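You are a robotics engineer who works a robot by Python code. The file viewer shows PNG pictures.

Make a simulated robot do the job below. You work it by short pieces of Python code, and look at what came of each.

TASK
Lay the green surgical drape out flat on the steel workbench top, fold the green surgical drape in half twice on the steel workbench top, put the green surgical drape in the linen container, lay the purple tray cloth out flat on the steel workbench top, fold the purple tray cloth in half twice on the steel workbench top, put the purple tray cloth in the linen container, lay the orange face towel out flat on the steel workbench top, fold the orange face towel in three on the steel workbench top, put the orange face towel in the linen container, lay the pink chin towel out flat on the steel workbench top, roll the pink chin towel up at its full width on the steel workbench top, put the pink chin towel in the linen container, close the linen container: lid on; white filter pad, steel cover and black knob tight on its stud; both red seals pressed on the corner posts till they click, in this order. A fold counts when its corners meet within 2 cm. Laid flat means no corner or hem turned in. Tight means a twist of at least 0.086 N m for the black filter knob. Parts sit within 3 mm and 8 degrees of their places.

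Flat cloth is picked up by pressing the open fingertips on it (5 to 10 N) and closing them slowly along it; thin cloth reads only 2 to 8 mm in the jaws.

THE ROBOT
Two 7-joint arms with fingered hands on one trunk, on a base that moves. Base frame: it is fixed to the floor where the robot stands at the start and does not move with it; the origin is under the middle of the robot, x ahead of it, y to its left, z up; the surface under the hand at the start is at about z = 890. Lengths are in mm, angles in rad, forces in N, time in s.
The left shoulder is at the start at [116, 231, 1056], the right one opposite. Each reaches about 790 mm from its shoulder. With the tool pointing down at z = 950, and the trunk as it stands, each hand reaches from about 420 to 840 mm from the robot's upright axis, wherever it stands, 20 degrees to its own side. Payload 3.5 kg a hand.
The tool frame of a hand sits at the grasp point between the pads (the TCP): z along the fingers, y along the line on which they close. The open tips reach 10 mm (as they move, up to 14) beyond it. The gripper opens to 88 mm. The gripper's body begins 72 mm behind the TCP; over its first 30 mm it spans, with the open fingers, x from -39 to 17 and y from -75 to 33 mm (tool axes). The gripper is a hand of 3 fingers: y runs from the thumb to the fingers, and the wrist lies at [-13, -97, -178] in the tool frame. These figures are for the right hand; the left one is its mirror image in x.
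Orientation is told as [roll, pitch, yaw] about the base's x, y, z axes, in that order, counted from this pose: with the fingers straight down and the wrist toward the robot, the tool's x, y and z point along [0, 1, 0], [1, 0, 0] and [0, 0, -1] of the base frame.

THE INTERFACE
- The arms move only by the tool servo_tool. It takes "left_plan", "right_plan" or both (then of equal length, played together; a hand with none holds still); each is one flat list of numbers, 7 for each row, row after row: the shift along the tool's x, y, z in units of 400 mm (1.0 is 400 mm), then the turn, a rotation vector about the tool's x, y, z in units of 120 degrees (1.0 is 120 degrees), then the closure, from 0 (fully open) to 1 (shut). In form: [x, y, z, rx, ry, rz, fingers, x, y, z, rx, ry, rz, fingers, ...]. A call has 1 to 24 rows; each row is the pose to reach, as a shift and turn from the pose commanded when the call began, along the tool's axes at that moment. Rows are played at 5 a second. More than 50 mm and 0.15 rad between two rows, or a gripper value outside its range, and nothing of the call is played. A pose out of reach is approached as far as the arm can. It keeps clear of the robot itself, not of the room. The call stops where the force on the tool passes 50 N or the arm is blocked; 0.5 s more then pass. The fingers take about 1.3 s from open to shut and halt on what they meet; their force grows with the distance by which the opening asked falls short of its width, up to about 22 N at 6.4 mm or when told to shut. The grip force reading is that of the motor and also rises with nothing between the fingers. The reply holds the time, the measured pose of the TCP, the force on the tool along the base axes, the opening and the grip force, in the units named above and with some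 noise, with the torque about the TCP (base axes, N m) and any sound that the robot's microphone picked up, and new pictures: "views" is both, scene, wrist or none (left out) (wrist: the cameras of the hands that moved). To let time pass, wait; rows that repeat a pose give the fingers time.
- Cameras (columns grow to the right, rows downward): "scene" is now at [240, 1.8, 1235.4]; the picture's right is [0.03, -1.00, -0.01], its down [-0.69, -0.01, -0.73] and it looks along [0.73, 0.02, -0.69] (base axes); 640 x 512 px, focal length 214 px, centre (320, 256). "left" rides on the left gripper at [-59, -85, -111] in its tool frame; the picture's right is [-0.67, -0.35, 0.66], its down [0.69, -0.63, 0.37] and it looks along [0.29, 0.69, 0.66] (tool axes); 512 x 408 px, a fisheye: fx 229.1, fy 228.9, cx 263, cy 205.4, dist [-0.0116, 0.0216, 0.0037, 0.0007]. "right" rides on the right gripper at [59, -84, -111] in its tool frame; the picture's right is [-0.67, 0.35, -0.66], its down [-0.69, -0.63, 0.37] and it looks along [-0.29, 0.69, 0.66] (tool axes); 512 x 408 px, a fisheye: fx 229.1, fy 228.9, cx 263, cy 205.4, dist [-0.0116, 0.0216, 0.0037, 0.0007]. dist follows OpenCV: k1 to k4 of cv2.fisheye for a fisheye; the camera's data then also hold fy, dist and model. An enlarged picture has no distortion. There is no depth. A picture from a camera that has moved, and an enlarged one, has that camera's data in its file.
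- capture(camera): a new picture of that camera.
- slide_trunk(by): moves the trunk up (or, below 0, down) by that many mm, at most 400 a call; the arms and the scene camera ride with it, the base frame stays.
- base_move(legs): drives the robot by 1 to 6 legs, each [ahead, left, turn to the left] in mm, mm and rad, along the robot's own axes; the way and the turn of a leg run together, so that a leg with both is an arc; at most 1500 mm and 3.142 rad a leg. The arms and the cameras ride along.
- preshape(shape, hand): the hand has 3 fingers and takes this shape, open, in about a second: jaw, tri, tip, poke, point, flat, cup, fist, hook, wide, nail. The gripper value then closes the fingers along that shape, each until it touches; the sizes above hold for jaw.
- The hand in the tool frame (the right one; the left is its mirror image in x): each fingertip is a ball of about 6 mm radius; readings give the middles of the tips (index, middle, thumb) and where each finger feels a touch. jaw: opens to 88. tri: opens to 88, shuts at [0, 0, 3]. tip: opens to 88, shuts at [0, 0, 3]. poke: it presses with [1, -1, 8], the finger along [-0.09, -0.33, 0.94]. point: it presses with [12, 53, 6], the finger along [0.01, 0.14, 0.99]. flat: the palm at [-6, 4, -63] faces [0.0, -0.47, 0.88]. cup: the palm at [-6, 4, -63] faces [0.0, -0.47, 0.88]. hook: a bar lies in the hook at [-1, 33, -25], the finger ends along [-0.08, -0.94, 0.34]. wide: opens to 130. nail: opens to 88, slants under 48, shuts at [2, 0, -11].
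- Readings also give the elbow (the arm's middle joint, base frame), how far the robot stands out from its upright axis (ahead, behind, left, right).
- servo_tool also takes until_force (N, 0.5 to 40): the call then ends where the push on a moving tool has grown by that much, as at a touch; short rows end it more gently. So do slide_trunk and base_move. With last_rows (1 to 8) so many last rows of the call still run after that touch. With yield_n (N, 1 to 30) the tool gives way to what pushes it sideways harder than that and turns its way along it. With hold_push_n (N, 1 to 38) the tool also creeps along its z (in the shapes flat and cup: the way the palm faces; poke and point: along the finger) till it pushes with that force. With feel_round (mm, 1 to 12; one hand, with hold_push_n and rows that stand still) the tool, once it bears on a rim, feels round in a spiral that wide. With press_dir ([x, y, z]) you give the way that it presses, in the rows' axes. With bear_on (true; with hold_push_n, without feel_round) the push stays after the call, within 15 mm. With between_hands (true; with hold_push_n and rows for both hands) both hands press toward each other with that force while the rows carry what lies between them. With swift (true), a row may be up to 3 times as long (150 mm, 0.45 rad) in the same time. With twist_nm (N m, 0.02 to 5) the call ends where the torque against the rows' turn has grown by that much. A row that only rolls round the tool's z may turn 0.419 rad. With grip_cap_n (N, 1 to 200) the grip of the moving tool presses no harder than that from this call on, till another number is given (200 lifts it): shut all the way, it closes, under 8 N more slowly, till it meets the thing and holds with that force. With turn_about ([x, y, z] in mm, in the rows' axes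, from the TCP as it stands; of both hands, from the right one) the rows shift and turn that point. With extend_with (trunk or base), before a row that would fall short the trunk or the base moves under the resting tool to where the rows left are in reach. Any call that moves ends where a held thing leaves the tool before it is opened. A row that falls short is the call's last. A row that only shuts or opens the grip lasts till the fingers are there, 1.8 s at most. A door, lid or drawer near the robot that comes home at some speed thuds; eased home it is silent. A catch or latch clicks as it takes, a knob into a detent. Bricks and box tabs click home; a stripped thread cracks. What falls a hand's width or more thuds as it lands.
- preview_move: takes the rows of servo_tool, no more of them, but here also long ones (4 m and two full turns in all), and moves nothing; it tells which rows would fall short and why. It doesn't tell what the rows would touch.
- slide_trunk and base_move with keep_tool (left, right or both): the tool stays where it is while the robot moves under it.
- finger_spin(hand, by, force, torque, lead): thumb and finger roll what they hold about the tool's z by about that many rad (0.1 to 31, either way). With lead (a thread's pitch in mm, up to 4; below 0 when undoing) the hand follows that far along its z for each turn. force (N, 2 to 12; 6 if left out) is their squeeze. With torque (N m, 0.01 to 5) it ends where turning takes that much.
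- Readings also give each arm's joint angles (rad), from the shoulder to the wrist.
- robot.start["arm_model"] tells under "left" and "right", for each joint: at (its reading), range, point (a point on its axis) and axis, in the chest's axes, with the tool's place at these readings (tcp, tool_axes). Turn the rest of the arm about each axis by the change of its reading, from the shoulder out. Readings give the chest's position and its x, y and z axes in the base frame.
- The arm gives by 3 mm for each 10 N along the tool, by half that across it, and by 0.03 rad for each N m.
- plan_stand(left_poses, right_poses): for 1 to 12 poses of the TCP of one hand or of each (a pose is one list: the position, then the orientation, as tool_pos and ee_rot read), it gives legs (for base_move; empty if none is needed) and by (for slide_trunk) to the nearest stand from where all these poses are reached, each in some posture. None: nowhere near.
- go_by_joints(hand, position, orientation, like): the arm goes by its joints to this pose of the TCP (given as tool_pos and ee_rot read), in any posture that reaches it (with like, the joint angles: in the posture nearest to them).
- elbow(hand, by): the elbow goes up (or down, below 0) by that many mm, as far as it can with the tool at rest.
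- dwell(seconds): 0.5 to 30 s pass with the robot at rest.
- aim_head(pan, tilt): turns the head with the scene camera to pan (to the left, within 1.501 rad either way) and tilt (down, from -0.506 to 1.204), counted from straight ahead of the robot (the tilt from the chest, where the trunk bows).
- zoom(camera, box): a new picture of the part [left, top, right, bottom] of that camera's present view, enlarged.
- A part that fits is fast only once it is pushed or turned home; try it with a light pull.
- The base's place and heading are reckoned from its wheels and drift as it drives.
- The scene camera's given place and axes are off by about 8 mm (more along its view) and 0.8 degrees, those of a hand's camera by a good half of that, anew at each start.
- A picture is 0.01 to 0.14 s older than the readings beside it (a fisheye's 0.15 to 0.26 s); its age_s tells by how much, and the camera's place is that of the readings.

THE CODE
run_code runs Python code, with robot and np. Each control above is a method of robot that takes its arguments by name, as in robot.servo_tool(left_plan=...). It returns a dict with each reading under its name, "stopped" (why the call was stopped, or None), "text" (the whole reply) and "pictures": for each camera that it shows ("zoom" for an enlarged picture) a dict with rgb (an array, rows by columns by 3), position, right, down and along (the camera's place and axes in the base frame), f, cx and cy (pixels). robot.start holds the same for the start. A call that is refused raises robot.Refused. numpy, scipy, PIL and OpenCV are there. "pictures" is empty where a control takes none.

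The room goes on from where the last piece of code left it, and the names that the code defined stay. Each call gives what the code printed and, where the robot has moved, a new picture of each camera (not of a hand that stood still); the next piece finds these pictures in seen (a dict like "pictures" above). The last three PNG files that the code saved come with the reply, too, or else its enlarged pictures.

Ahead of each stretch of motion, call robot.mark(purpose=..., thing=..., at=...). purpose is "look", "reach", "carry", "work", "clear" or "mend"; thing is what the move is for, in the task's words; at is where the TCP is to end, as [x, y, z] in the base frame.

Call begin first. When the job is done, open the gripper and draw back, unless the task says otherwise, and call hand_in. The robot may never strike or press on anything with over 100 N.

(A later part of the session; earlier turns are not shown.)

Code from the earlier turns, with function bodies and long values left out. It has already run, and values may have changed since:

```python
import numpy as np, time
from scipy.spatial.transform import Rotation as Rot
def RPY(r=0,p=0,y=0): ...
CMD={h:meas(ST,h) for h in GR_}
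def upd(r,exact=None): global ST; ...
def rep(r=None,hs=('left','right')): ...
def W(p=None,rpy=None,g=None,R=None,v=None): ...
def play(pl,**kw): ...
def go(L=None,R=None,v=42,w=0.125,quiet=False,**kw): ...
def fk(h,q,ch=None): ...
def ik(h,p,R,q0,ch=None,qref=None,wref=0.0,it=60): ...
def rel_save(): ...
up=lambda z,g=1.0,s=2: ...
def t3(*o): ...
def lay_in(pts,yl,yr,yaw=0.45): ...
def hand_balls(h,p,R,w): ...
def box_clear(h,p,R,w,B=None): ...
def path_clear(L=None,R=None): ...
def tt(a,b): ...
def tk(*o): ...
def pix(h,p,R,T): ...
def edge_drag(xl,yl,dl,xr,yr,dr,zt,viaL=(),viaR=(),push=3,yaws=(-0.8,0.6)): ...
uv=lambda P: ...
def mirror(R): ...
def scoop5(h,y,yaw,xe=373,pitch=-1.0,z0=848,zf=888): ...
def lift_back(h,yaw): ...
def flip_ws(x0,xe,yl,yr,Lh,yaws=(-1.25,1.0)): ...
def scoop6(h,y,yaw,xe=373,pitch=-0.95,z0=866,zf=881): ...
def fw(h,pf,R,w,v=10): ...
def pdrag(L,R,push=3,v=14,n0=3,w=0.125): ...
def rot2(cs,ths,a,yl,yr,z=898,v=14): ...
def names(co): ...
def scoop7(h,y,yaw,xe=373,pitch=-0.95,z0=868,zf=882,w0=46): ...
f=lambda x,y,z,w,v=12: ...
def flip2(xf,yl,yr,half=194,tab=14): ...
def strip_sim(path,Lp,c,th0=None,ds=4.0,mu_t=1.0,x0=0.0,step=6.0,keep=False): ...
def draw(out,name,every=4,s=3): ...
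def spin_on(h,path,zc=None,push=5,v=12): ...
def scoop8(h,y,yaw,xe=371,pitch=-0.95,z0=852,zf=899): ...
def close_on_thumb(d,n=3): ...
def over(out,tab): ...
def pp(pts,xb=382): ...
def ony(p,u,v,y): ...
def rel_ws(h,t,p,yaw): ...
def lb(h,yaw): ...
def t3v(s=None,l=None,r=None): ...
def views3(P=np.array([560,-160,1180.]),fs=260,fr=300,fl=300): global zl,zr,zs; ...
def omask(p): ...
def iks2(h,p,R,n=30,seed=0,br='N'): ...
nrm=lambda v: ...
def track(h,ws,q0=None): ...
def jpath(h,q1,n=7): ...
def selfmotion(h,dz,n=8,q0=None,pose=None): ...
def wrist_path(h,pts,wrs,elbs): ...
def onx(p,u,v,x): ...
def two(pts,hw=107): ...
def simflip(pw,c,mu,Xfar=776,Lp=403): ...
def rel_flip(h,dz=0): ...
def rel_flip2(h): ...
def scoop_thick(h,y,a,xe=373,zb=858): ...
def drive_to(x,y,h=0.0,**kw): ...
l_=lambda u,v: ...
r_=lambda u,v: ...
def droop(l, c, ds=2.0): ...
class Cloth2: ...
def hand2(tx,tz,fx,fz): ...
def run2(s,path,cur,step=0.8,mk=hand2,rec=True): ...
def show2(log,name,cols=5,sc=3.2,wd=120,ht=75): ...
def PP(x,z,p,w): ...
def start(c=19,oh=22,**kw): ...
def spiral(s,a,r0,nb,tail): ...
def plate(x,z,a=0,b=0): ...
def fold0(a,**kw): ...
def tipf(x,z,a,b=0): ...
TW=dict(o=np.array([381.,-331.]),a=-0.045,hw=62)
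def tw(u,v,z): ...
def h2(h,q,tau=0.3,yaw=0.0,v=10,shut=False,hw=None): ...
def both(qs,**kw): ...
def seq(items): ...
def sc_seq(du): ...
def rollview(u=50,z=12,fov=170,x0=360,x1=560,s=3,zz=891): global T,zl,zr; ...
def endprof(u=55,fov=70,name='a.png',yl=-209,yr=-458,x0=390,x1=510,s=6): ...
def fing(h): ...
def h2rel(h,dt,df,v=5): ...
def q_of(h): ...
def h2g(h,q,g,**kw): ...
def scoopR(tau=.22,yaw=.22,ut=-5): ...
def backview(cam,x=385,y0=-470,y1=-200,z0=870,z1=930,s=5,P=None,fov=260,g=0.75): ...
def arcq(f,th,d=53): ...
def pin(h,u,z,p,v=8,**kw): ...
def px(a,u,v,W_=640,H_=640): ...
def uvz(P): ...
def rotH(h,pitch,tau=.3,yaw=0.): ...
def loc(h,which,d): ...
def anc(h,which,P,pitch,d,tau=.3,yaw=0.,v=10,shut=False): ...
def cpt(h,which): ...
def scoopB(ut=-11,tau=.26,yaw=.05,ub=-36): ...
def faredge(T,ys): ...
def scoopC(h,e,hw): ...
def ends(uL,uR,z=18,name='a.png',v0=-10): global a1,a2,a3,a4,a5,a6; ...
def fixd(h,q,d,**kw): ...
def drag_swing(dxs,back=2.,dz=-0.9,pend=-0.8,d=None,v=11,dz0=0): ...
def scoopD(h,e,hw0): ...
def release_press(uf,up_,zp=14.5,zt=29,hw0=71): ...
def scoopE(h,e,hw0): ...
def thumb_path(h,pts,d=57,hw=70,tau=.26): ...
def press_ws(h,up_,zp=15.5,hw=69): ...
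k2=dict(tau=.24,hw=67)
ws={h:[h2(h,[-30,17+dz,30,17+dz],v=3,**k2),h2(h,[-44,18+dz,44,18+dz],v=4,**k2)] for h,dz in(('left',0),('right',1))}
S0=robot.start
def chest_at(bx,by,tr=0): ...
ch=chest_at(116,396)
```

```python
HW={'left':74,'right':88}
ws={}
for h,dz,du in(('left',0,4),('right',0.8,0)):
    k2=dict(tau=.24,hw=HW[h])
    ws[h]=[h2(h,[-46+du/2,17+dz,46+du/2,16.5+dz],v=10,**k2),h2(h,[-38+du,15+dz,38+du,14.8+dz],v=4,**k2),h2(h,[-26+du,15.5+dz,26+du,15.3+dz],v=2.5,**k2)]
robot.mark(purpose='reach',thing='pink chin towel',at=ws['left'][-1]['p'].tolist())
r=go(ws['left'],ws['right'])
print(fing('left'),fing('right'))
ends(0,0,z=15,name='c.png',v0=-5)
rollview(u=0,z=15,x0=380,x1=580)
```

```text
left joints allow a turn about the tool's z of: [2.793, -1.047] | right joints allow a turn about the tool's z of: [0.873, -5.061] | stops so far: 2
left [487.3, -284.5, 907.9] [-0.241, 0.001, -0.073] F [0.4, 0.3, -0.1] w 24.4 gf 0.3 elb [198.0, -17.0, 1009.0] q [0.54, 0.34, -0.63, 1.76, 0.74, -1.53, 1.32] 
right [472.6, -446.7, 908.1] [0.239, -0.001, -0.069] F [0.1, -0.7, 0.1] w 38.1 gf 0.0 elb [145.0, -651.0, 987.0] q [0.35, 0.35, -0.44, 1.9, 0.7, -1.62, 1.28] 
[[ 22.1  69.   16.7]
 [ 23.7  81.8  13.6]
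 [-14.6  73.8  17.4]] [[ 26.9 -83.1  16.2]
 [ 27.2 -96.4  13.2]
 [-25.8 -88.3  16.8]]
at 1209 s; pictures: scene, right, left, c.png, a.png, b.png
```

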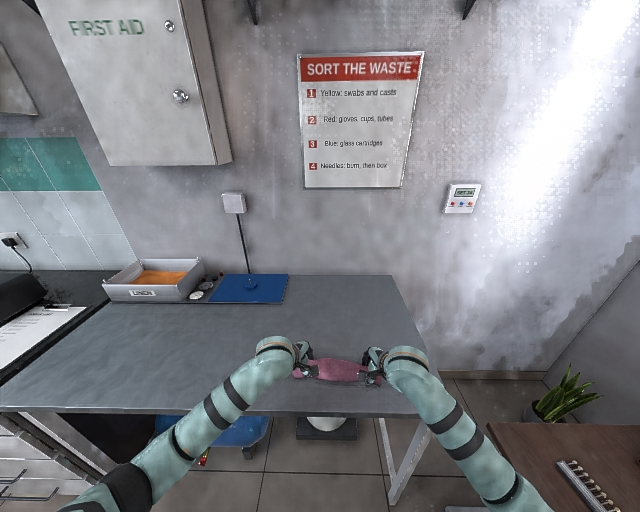

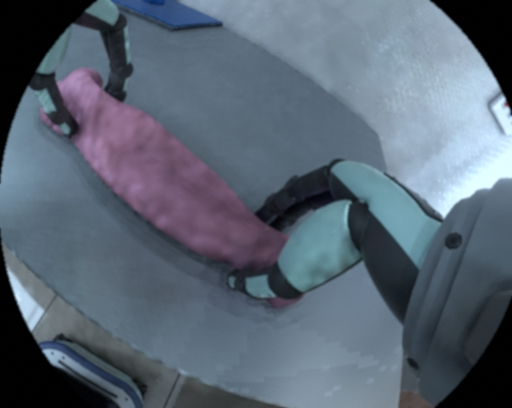

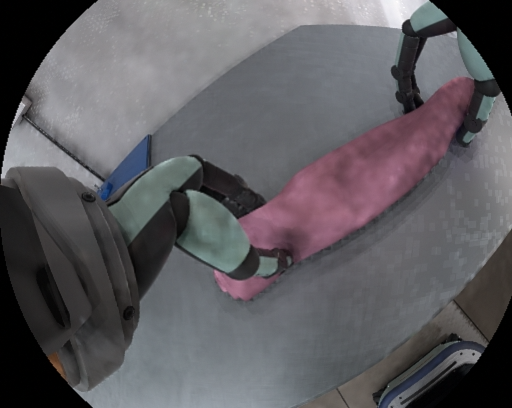

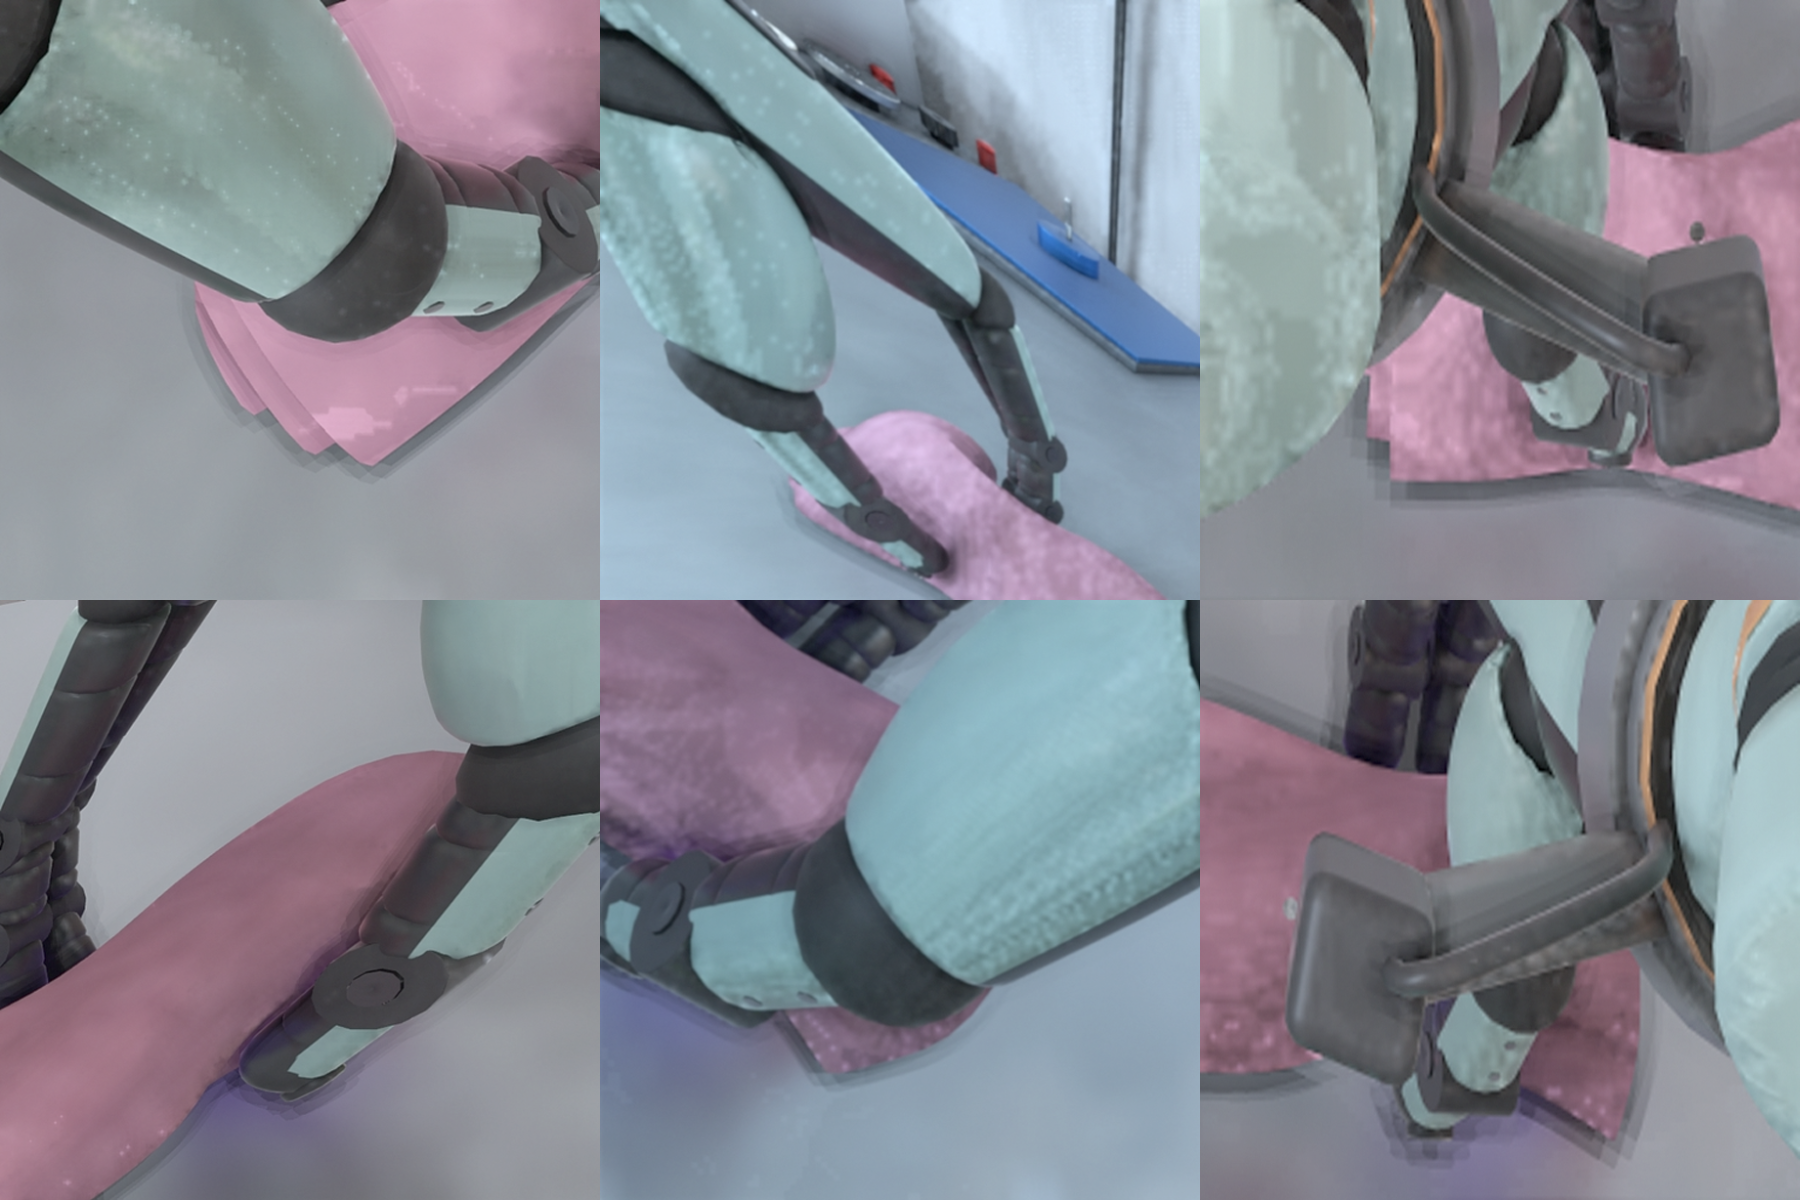

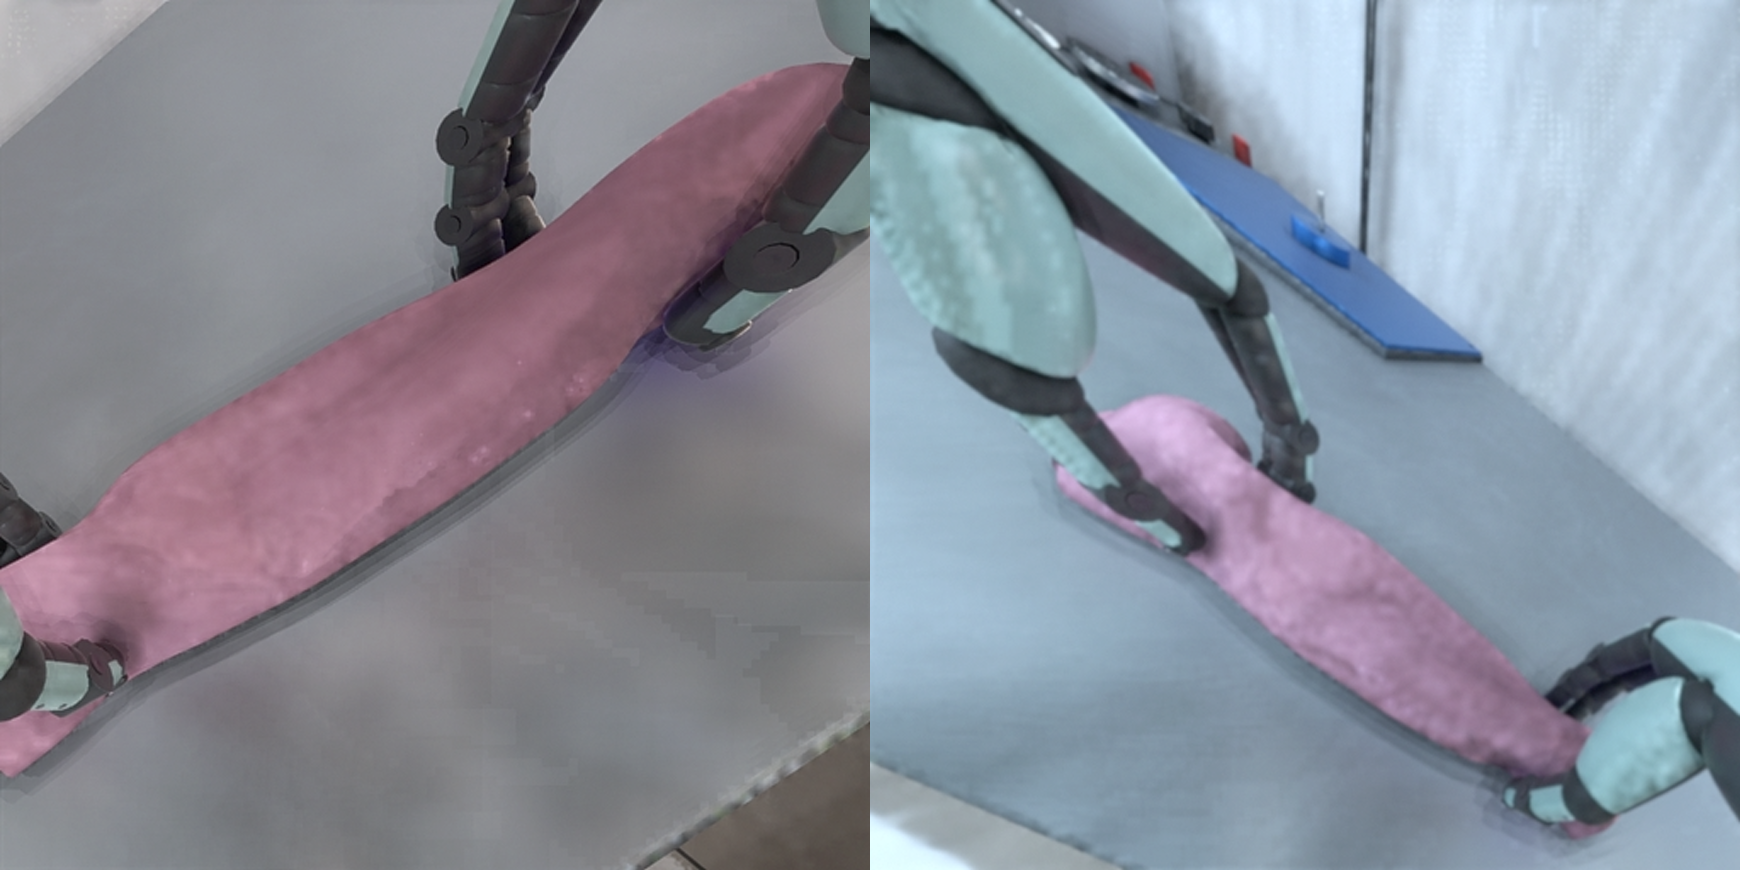

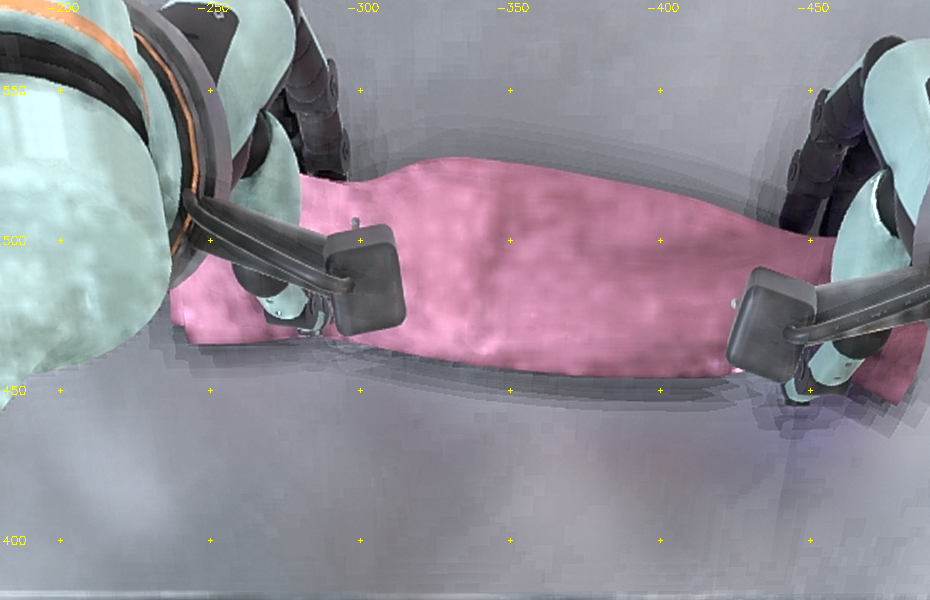

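```python
k2=dict(tau=.24,hw=88)
wr=[h2('right',[-18,16.5,22,16.3],v=2.5,**k2)]
r=go(None,wr)
robot.mark(purpose='carry',thing='pink chin towel',at=[865,404,962])
ws={h:[W(CMD[h][0]+[0,0,12],v=5),W(CMD[h][0]+[0,0,45],v=10)] for h in('left','right')}
r=go(ws['left'],ws['right'])
print(fing('left'),fing('right'))
ends(0,0,z=55,name='c.png',v0=-5)
rollview(u=0,z=50,x0=380,x1=580,zz=945)
```

```text
right joints allow a turn about the tool's z of: [0.873, -5.061] | stops so far: 2
right [472.2, -445.9, 911.0] [0.239, -0.002, -0.069] F [-0.4, -1.1, 4.8] w 25.5 gf 5.9 elb [150.0, -652.0, 987.0] q [0.36, 0.35, -0.43, 1.9, 0.7, -1.63, 1.28] 
left joints allow a turn about the tool's z of: [4.887, -0.873] | right joints allow a turn about the tool's z of: [0.873, -5.061] | stops so far: 2 | stopped in row 7 (left hand): the held thing left the tool; the commanded pose is now the measured one
left [486.5, -284.3, 937.7] [-0.243, 0.001, -0.073] F [0.3, -0.3, 0.2] w 38.1 gf 0.1 elb [212.0, -21.0, 1013.0] q [0.57, 0.33, -0.59, 1.81, 0.8, -1.65, 1.35] 
right [473.8, -445.2, 937.7] [0.239, -0.001, -0.069] F [-0.2, 0.3, 0.1] w 28.2 gf 0.0 elb [158.0, -647.0, 993.0] q [0.39, 0.33, -0.39, 1.96, 0.77, -1.75, 1.31] 
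[[ 29.3  68.4  47.2]
 [ 30.2  81.2  43.4]
 [-22.6  73.6  46.6]] [[ 21.7 -81.8  47.6]
 [ 21.2 -94.9  43.5]
 [-17.3 -86.6  46.9]]
at 1211 s; pictures: scene, right, left, c.png, a.png, b.png
```

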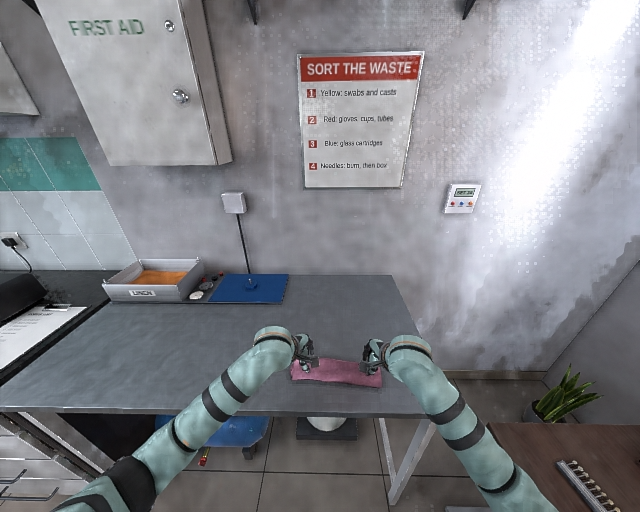

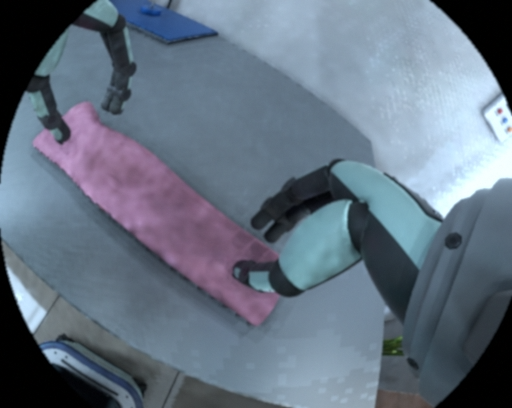

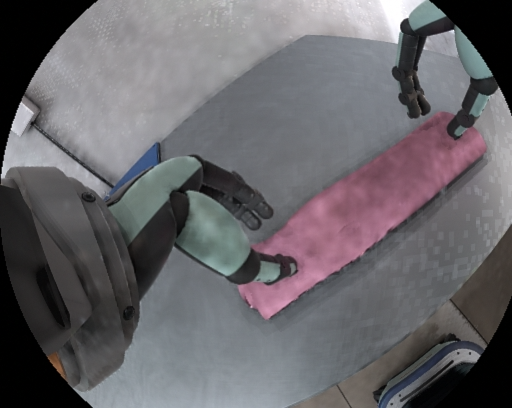

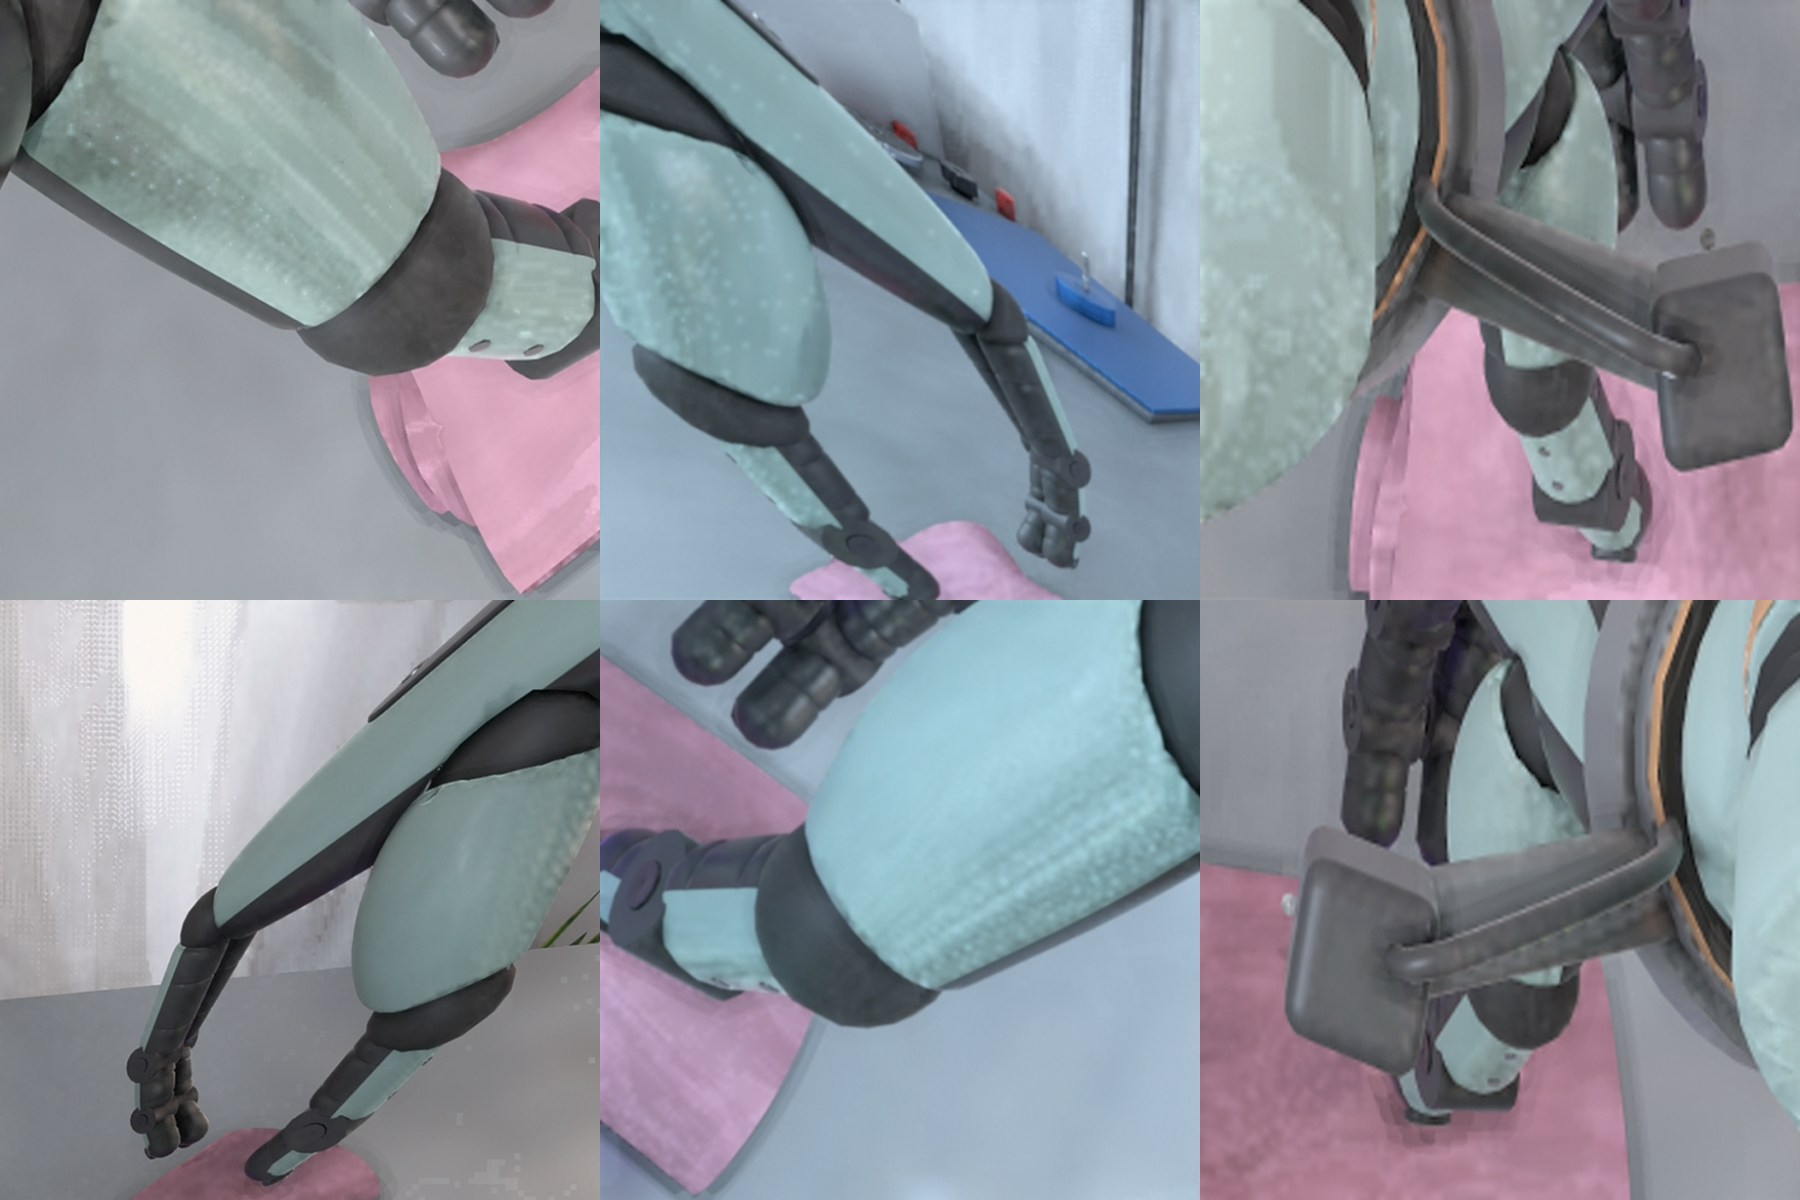

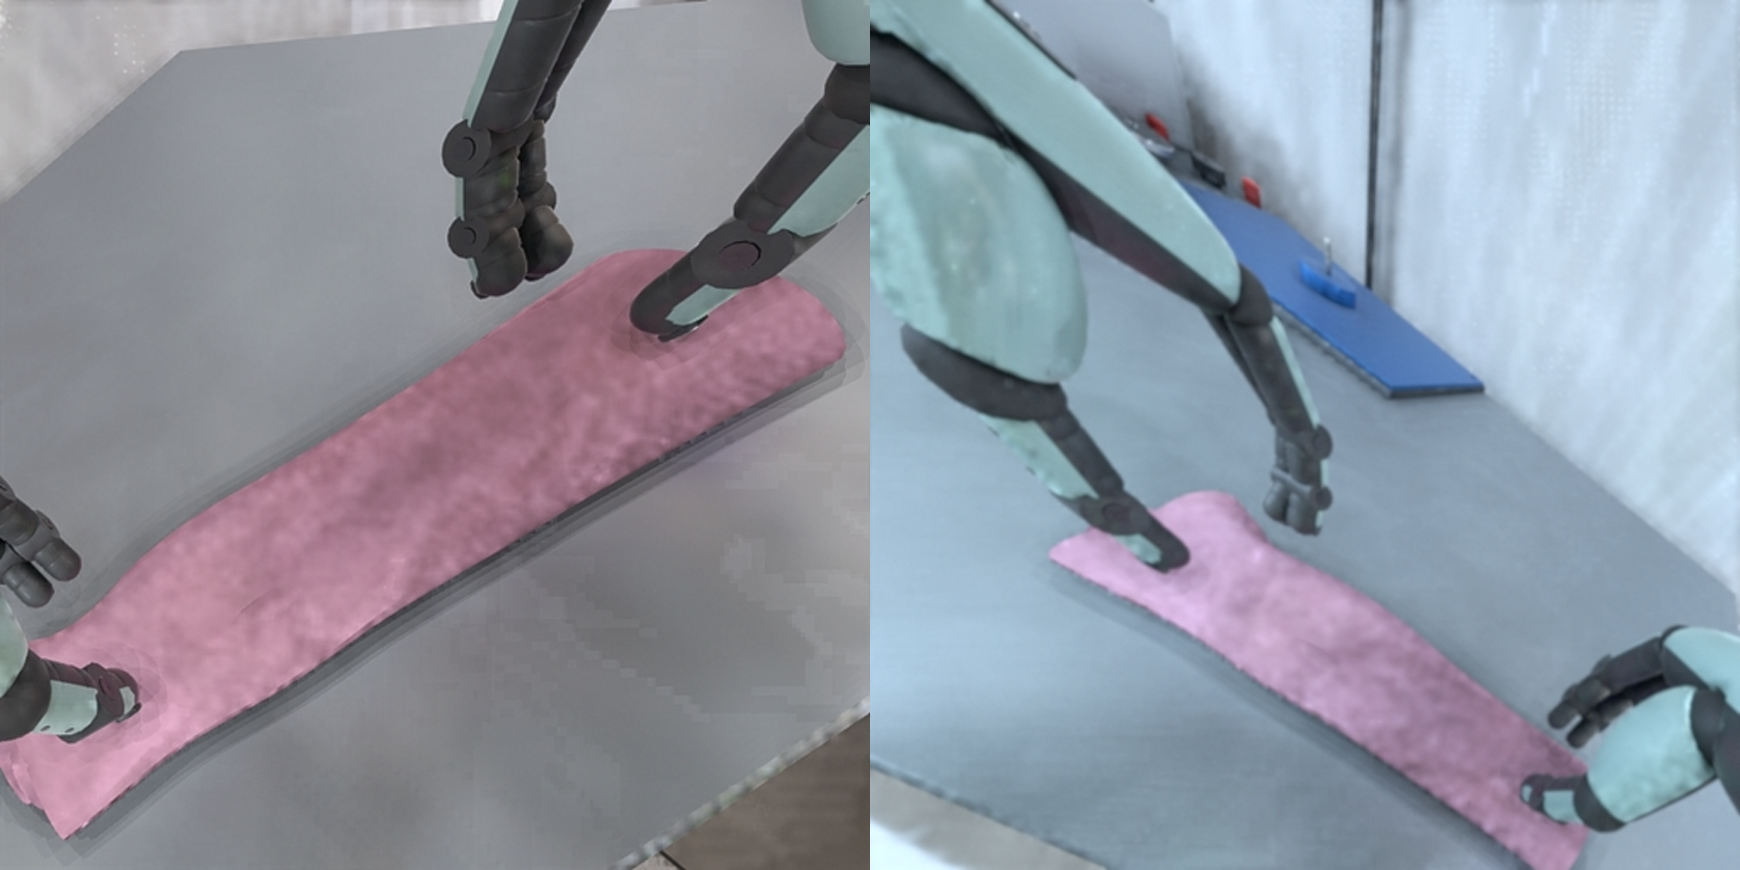

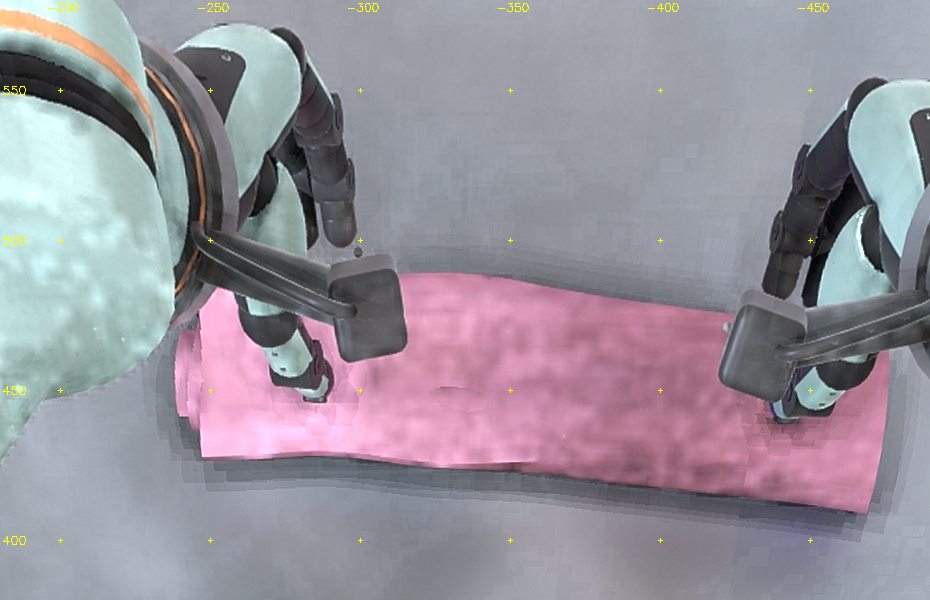

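```python
TW['o']=np.array([473.,-359.5]);TW['a']=-0.087;TW['hw']=74.
k2=dict(tau=.24,hw=74)
ws={h:[h2(h,[-44,44,44,43],v=12,**k2),h2(h,[-44,16+dz,44,15.6+dz],v=10,**k2)] for h,dz in(('left',0),('right',0.8))}
robot.mark(purpose='mend',thing='pink chin towel',at=ws['left'][-1]['p'].tolist())
r=go(ws['left'],ws['right'],quiet=True)
if not r['stopped']:
    r=play({h:[(CMD[h][0]+[0,0,z_],CMD[h][1],1.0) for z_ in(0,0,0,0.5,1,2,3,4,4,4)] for h in('left','right')},grip_cap_n=4);rep(r)
print(fing('left'),fing('right'))
ends(0,0,z=18,name='c.png',v0=0)
rollview(u=0,z=18,x0=380,x1=580)
```

```text
left joints allow a turn about the tool's z of: [4.887, -0.873] | right joints allow a turn about the tool's z of: [0.698, -5.061] | stops so far: 2
left [480.4, -285.8, 910.2] [-0.238, 0.003, -0.091] F [-0.2, -1.0, 2.7] w 2.6 gf 4.4 elb [198.0, -21.0, 1011.0] q [0.53, 0.34, -0.62, 1.78, 0.75, -1.56, 1.31] 
right [466.2, -434.2, 911.7] [0.237, 0.009, -0.088] F [0.6, 0.8, 1.1] w 3.6 gf 4.0 elb [149.0, -639.0, 983.0] q [0.36, 0.31, -0.44, 1.92, 0.69, -1.69, 1.32] 
[[  2.4  67.6  19.2]
 [  2.5  82.2  15.3]
 [-16.9  73.6  18.1]] [[ -1.6 -69.2  21. ]
 [  1.6 -83.3  15.3]
 [-19.  -73.1  20.7]]
at 1217 s; pictures: scene, right, left, c.png, a.png, b.png
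```

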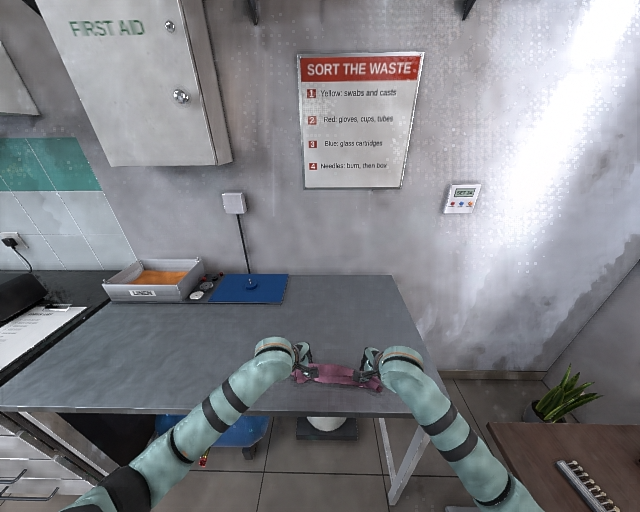

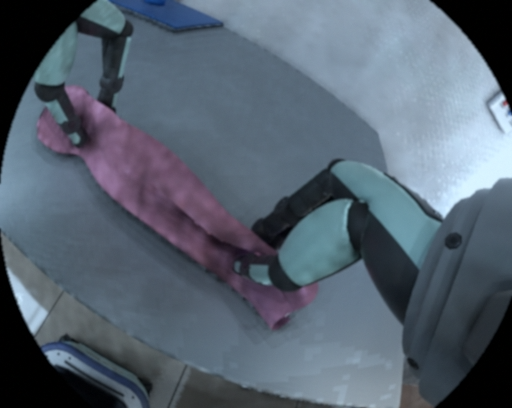

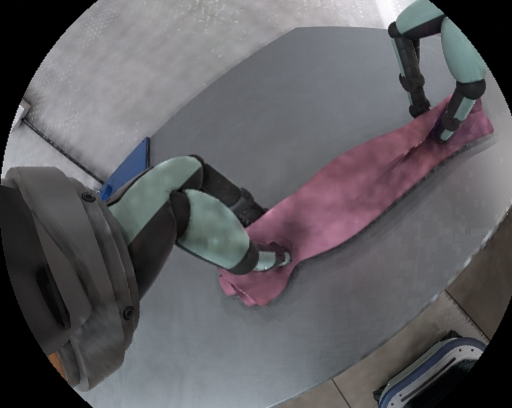

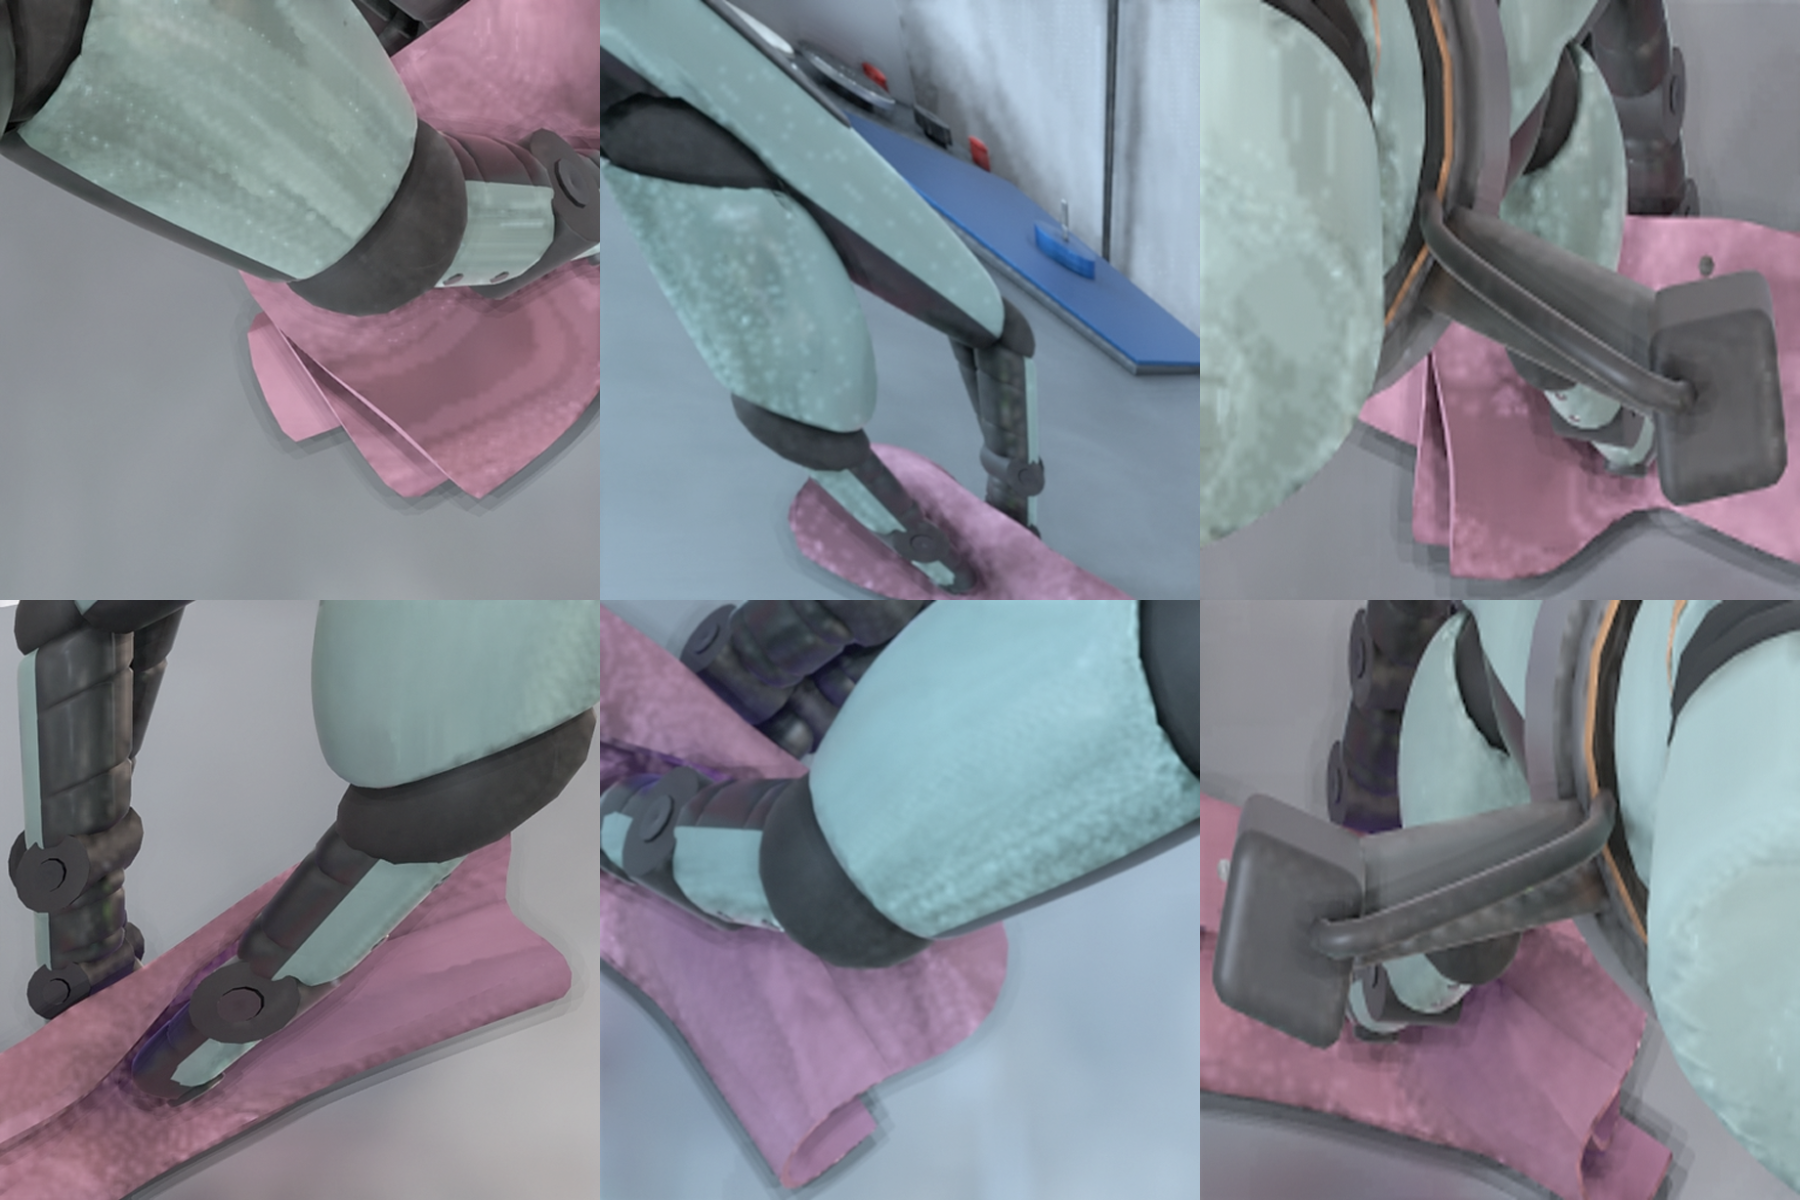

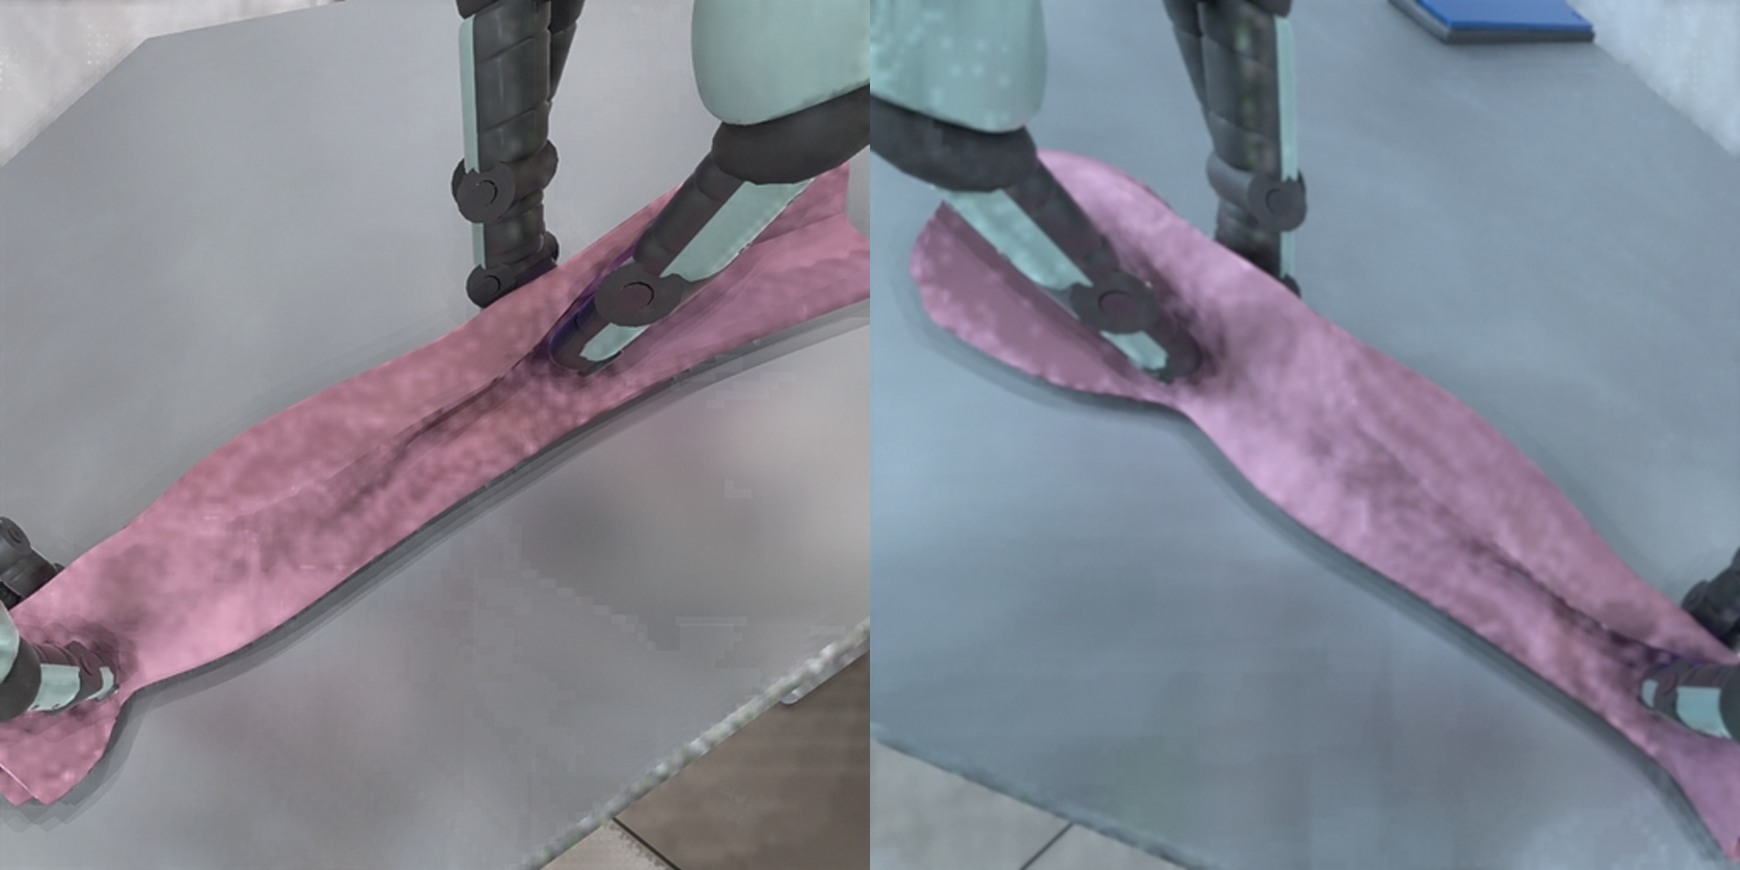

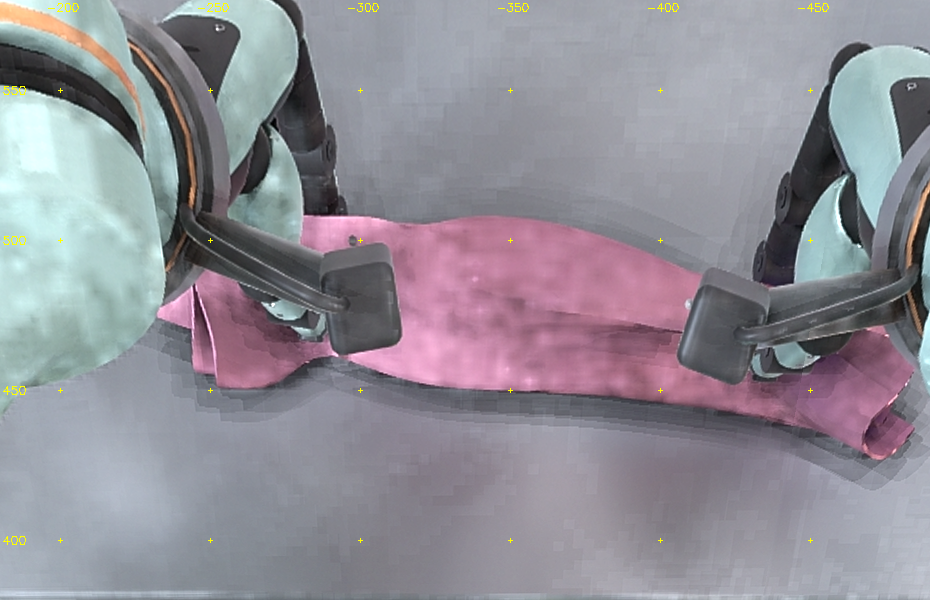

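```python
robot.mark(purpose='carry',thing='pink chin towel',at=[865,404,962])
ws={h:[W(CMD[h][0]+[0,0,15],v=8),W(CMD[h][0]+[0,0,70],v=14)] for h in('left','right')}
r=go(ws['left'],ws['right'])
print(fing('left'),fing('right'))
ends(-8,-8,z=80,name='c.png',v0=0)
rollview(u=-8,z=75,x0=380,x1=580,zz=970)
```

```text
left joints allow a turn about the tool's z of: [5.061, -0.873] | right joints allow a turn about the tool's z of: [0.698, -5.236] | stops so far: 2
left [480.0, -284.8, 980.0] [-0.242, 0.003, -0.09] F [1.0, -0.9, -0.8] w 0.0 gf 4.0 elb [218.0, -28.0, 1023.0] q [0.61, 0.32, -0.53, 1.9, 0.92, -1.83, 1.41] 
right [465.7, -435.2, 980.8] [0.237, 0.009, -0.088] F [-0.5, -0.6, -0.4] w 0.9 gf 3.6 elb [173.0, -624.0, 995.0] q [0.44, 0.26, -0.35, 2.04, 0.87, -2.01, 1.43] 
[[  2.1  69.4  88.5]
 [  3.2  82.3  84.7]
 [-11.8  74.4  88.1]] [[ -2.  -70.3  90.1]
 [  0.4 -84.4  86.4]
 [-14.7 -74.6  90.3]]
at 1219 s; pictures: scene, right, left, c.png, a.png, b.png
```

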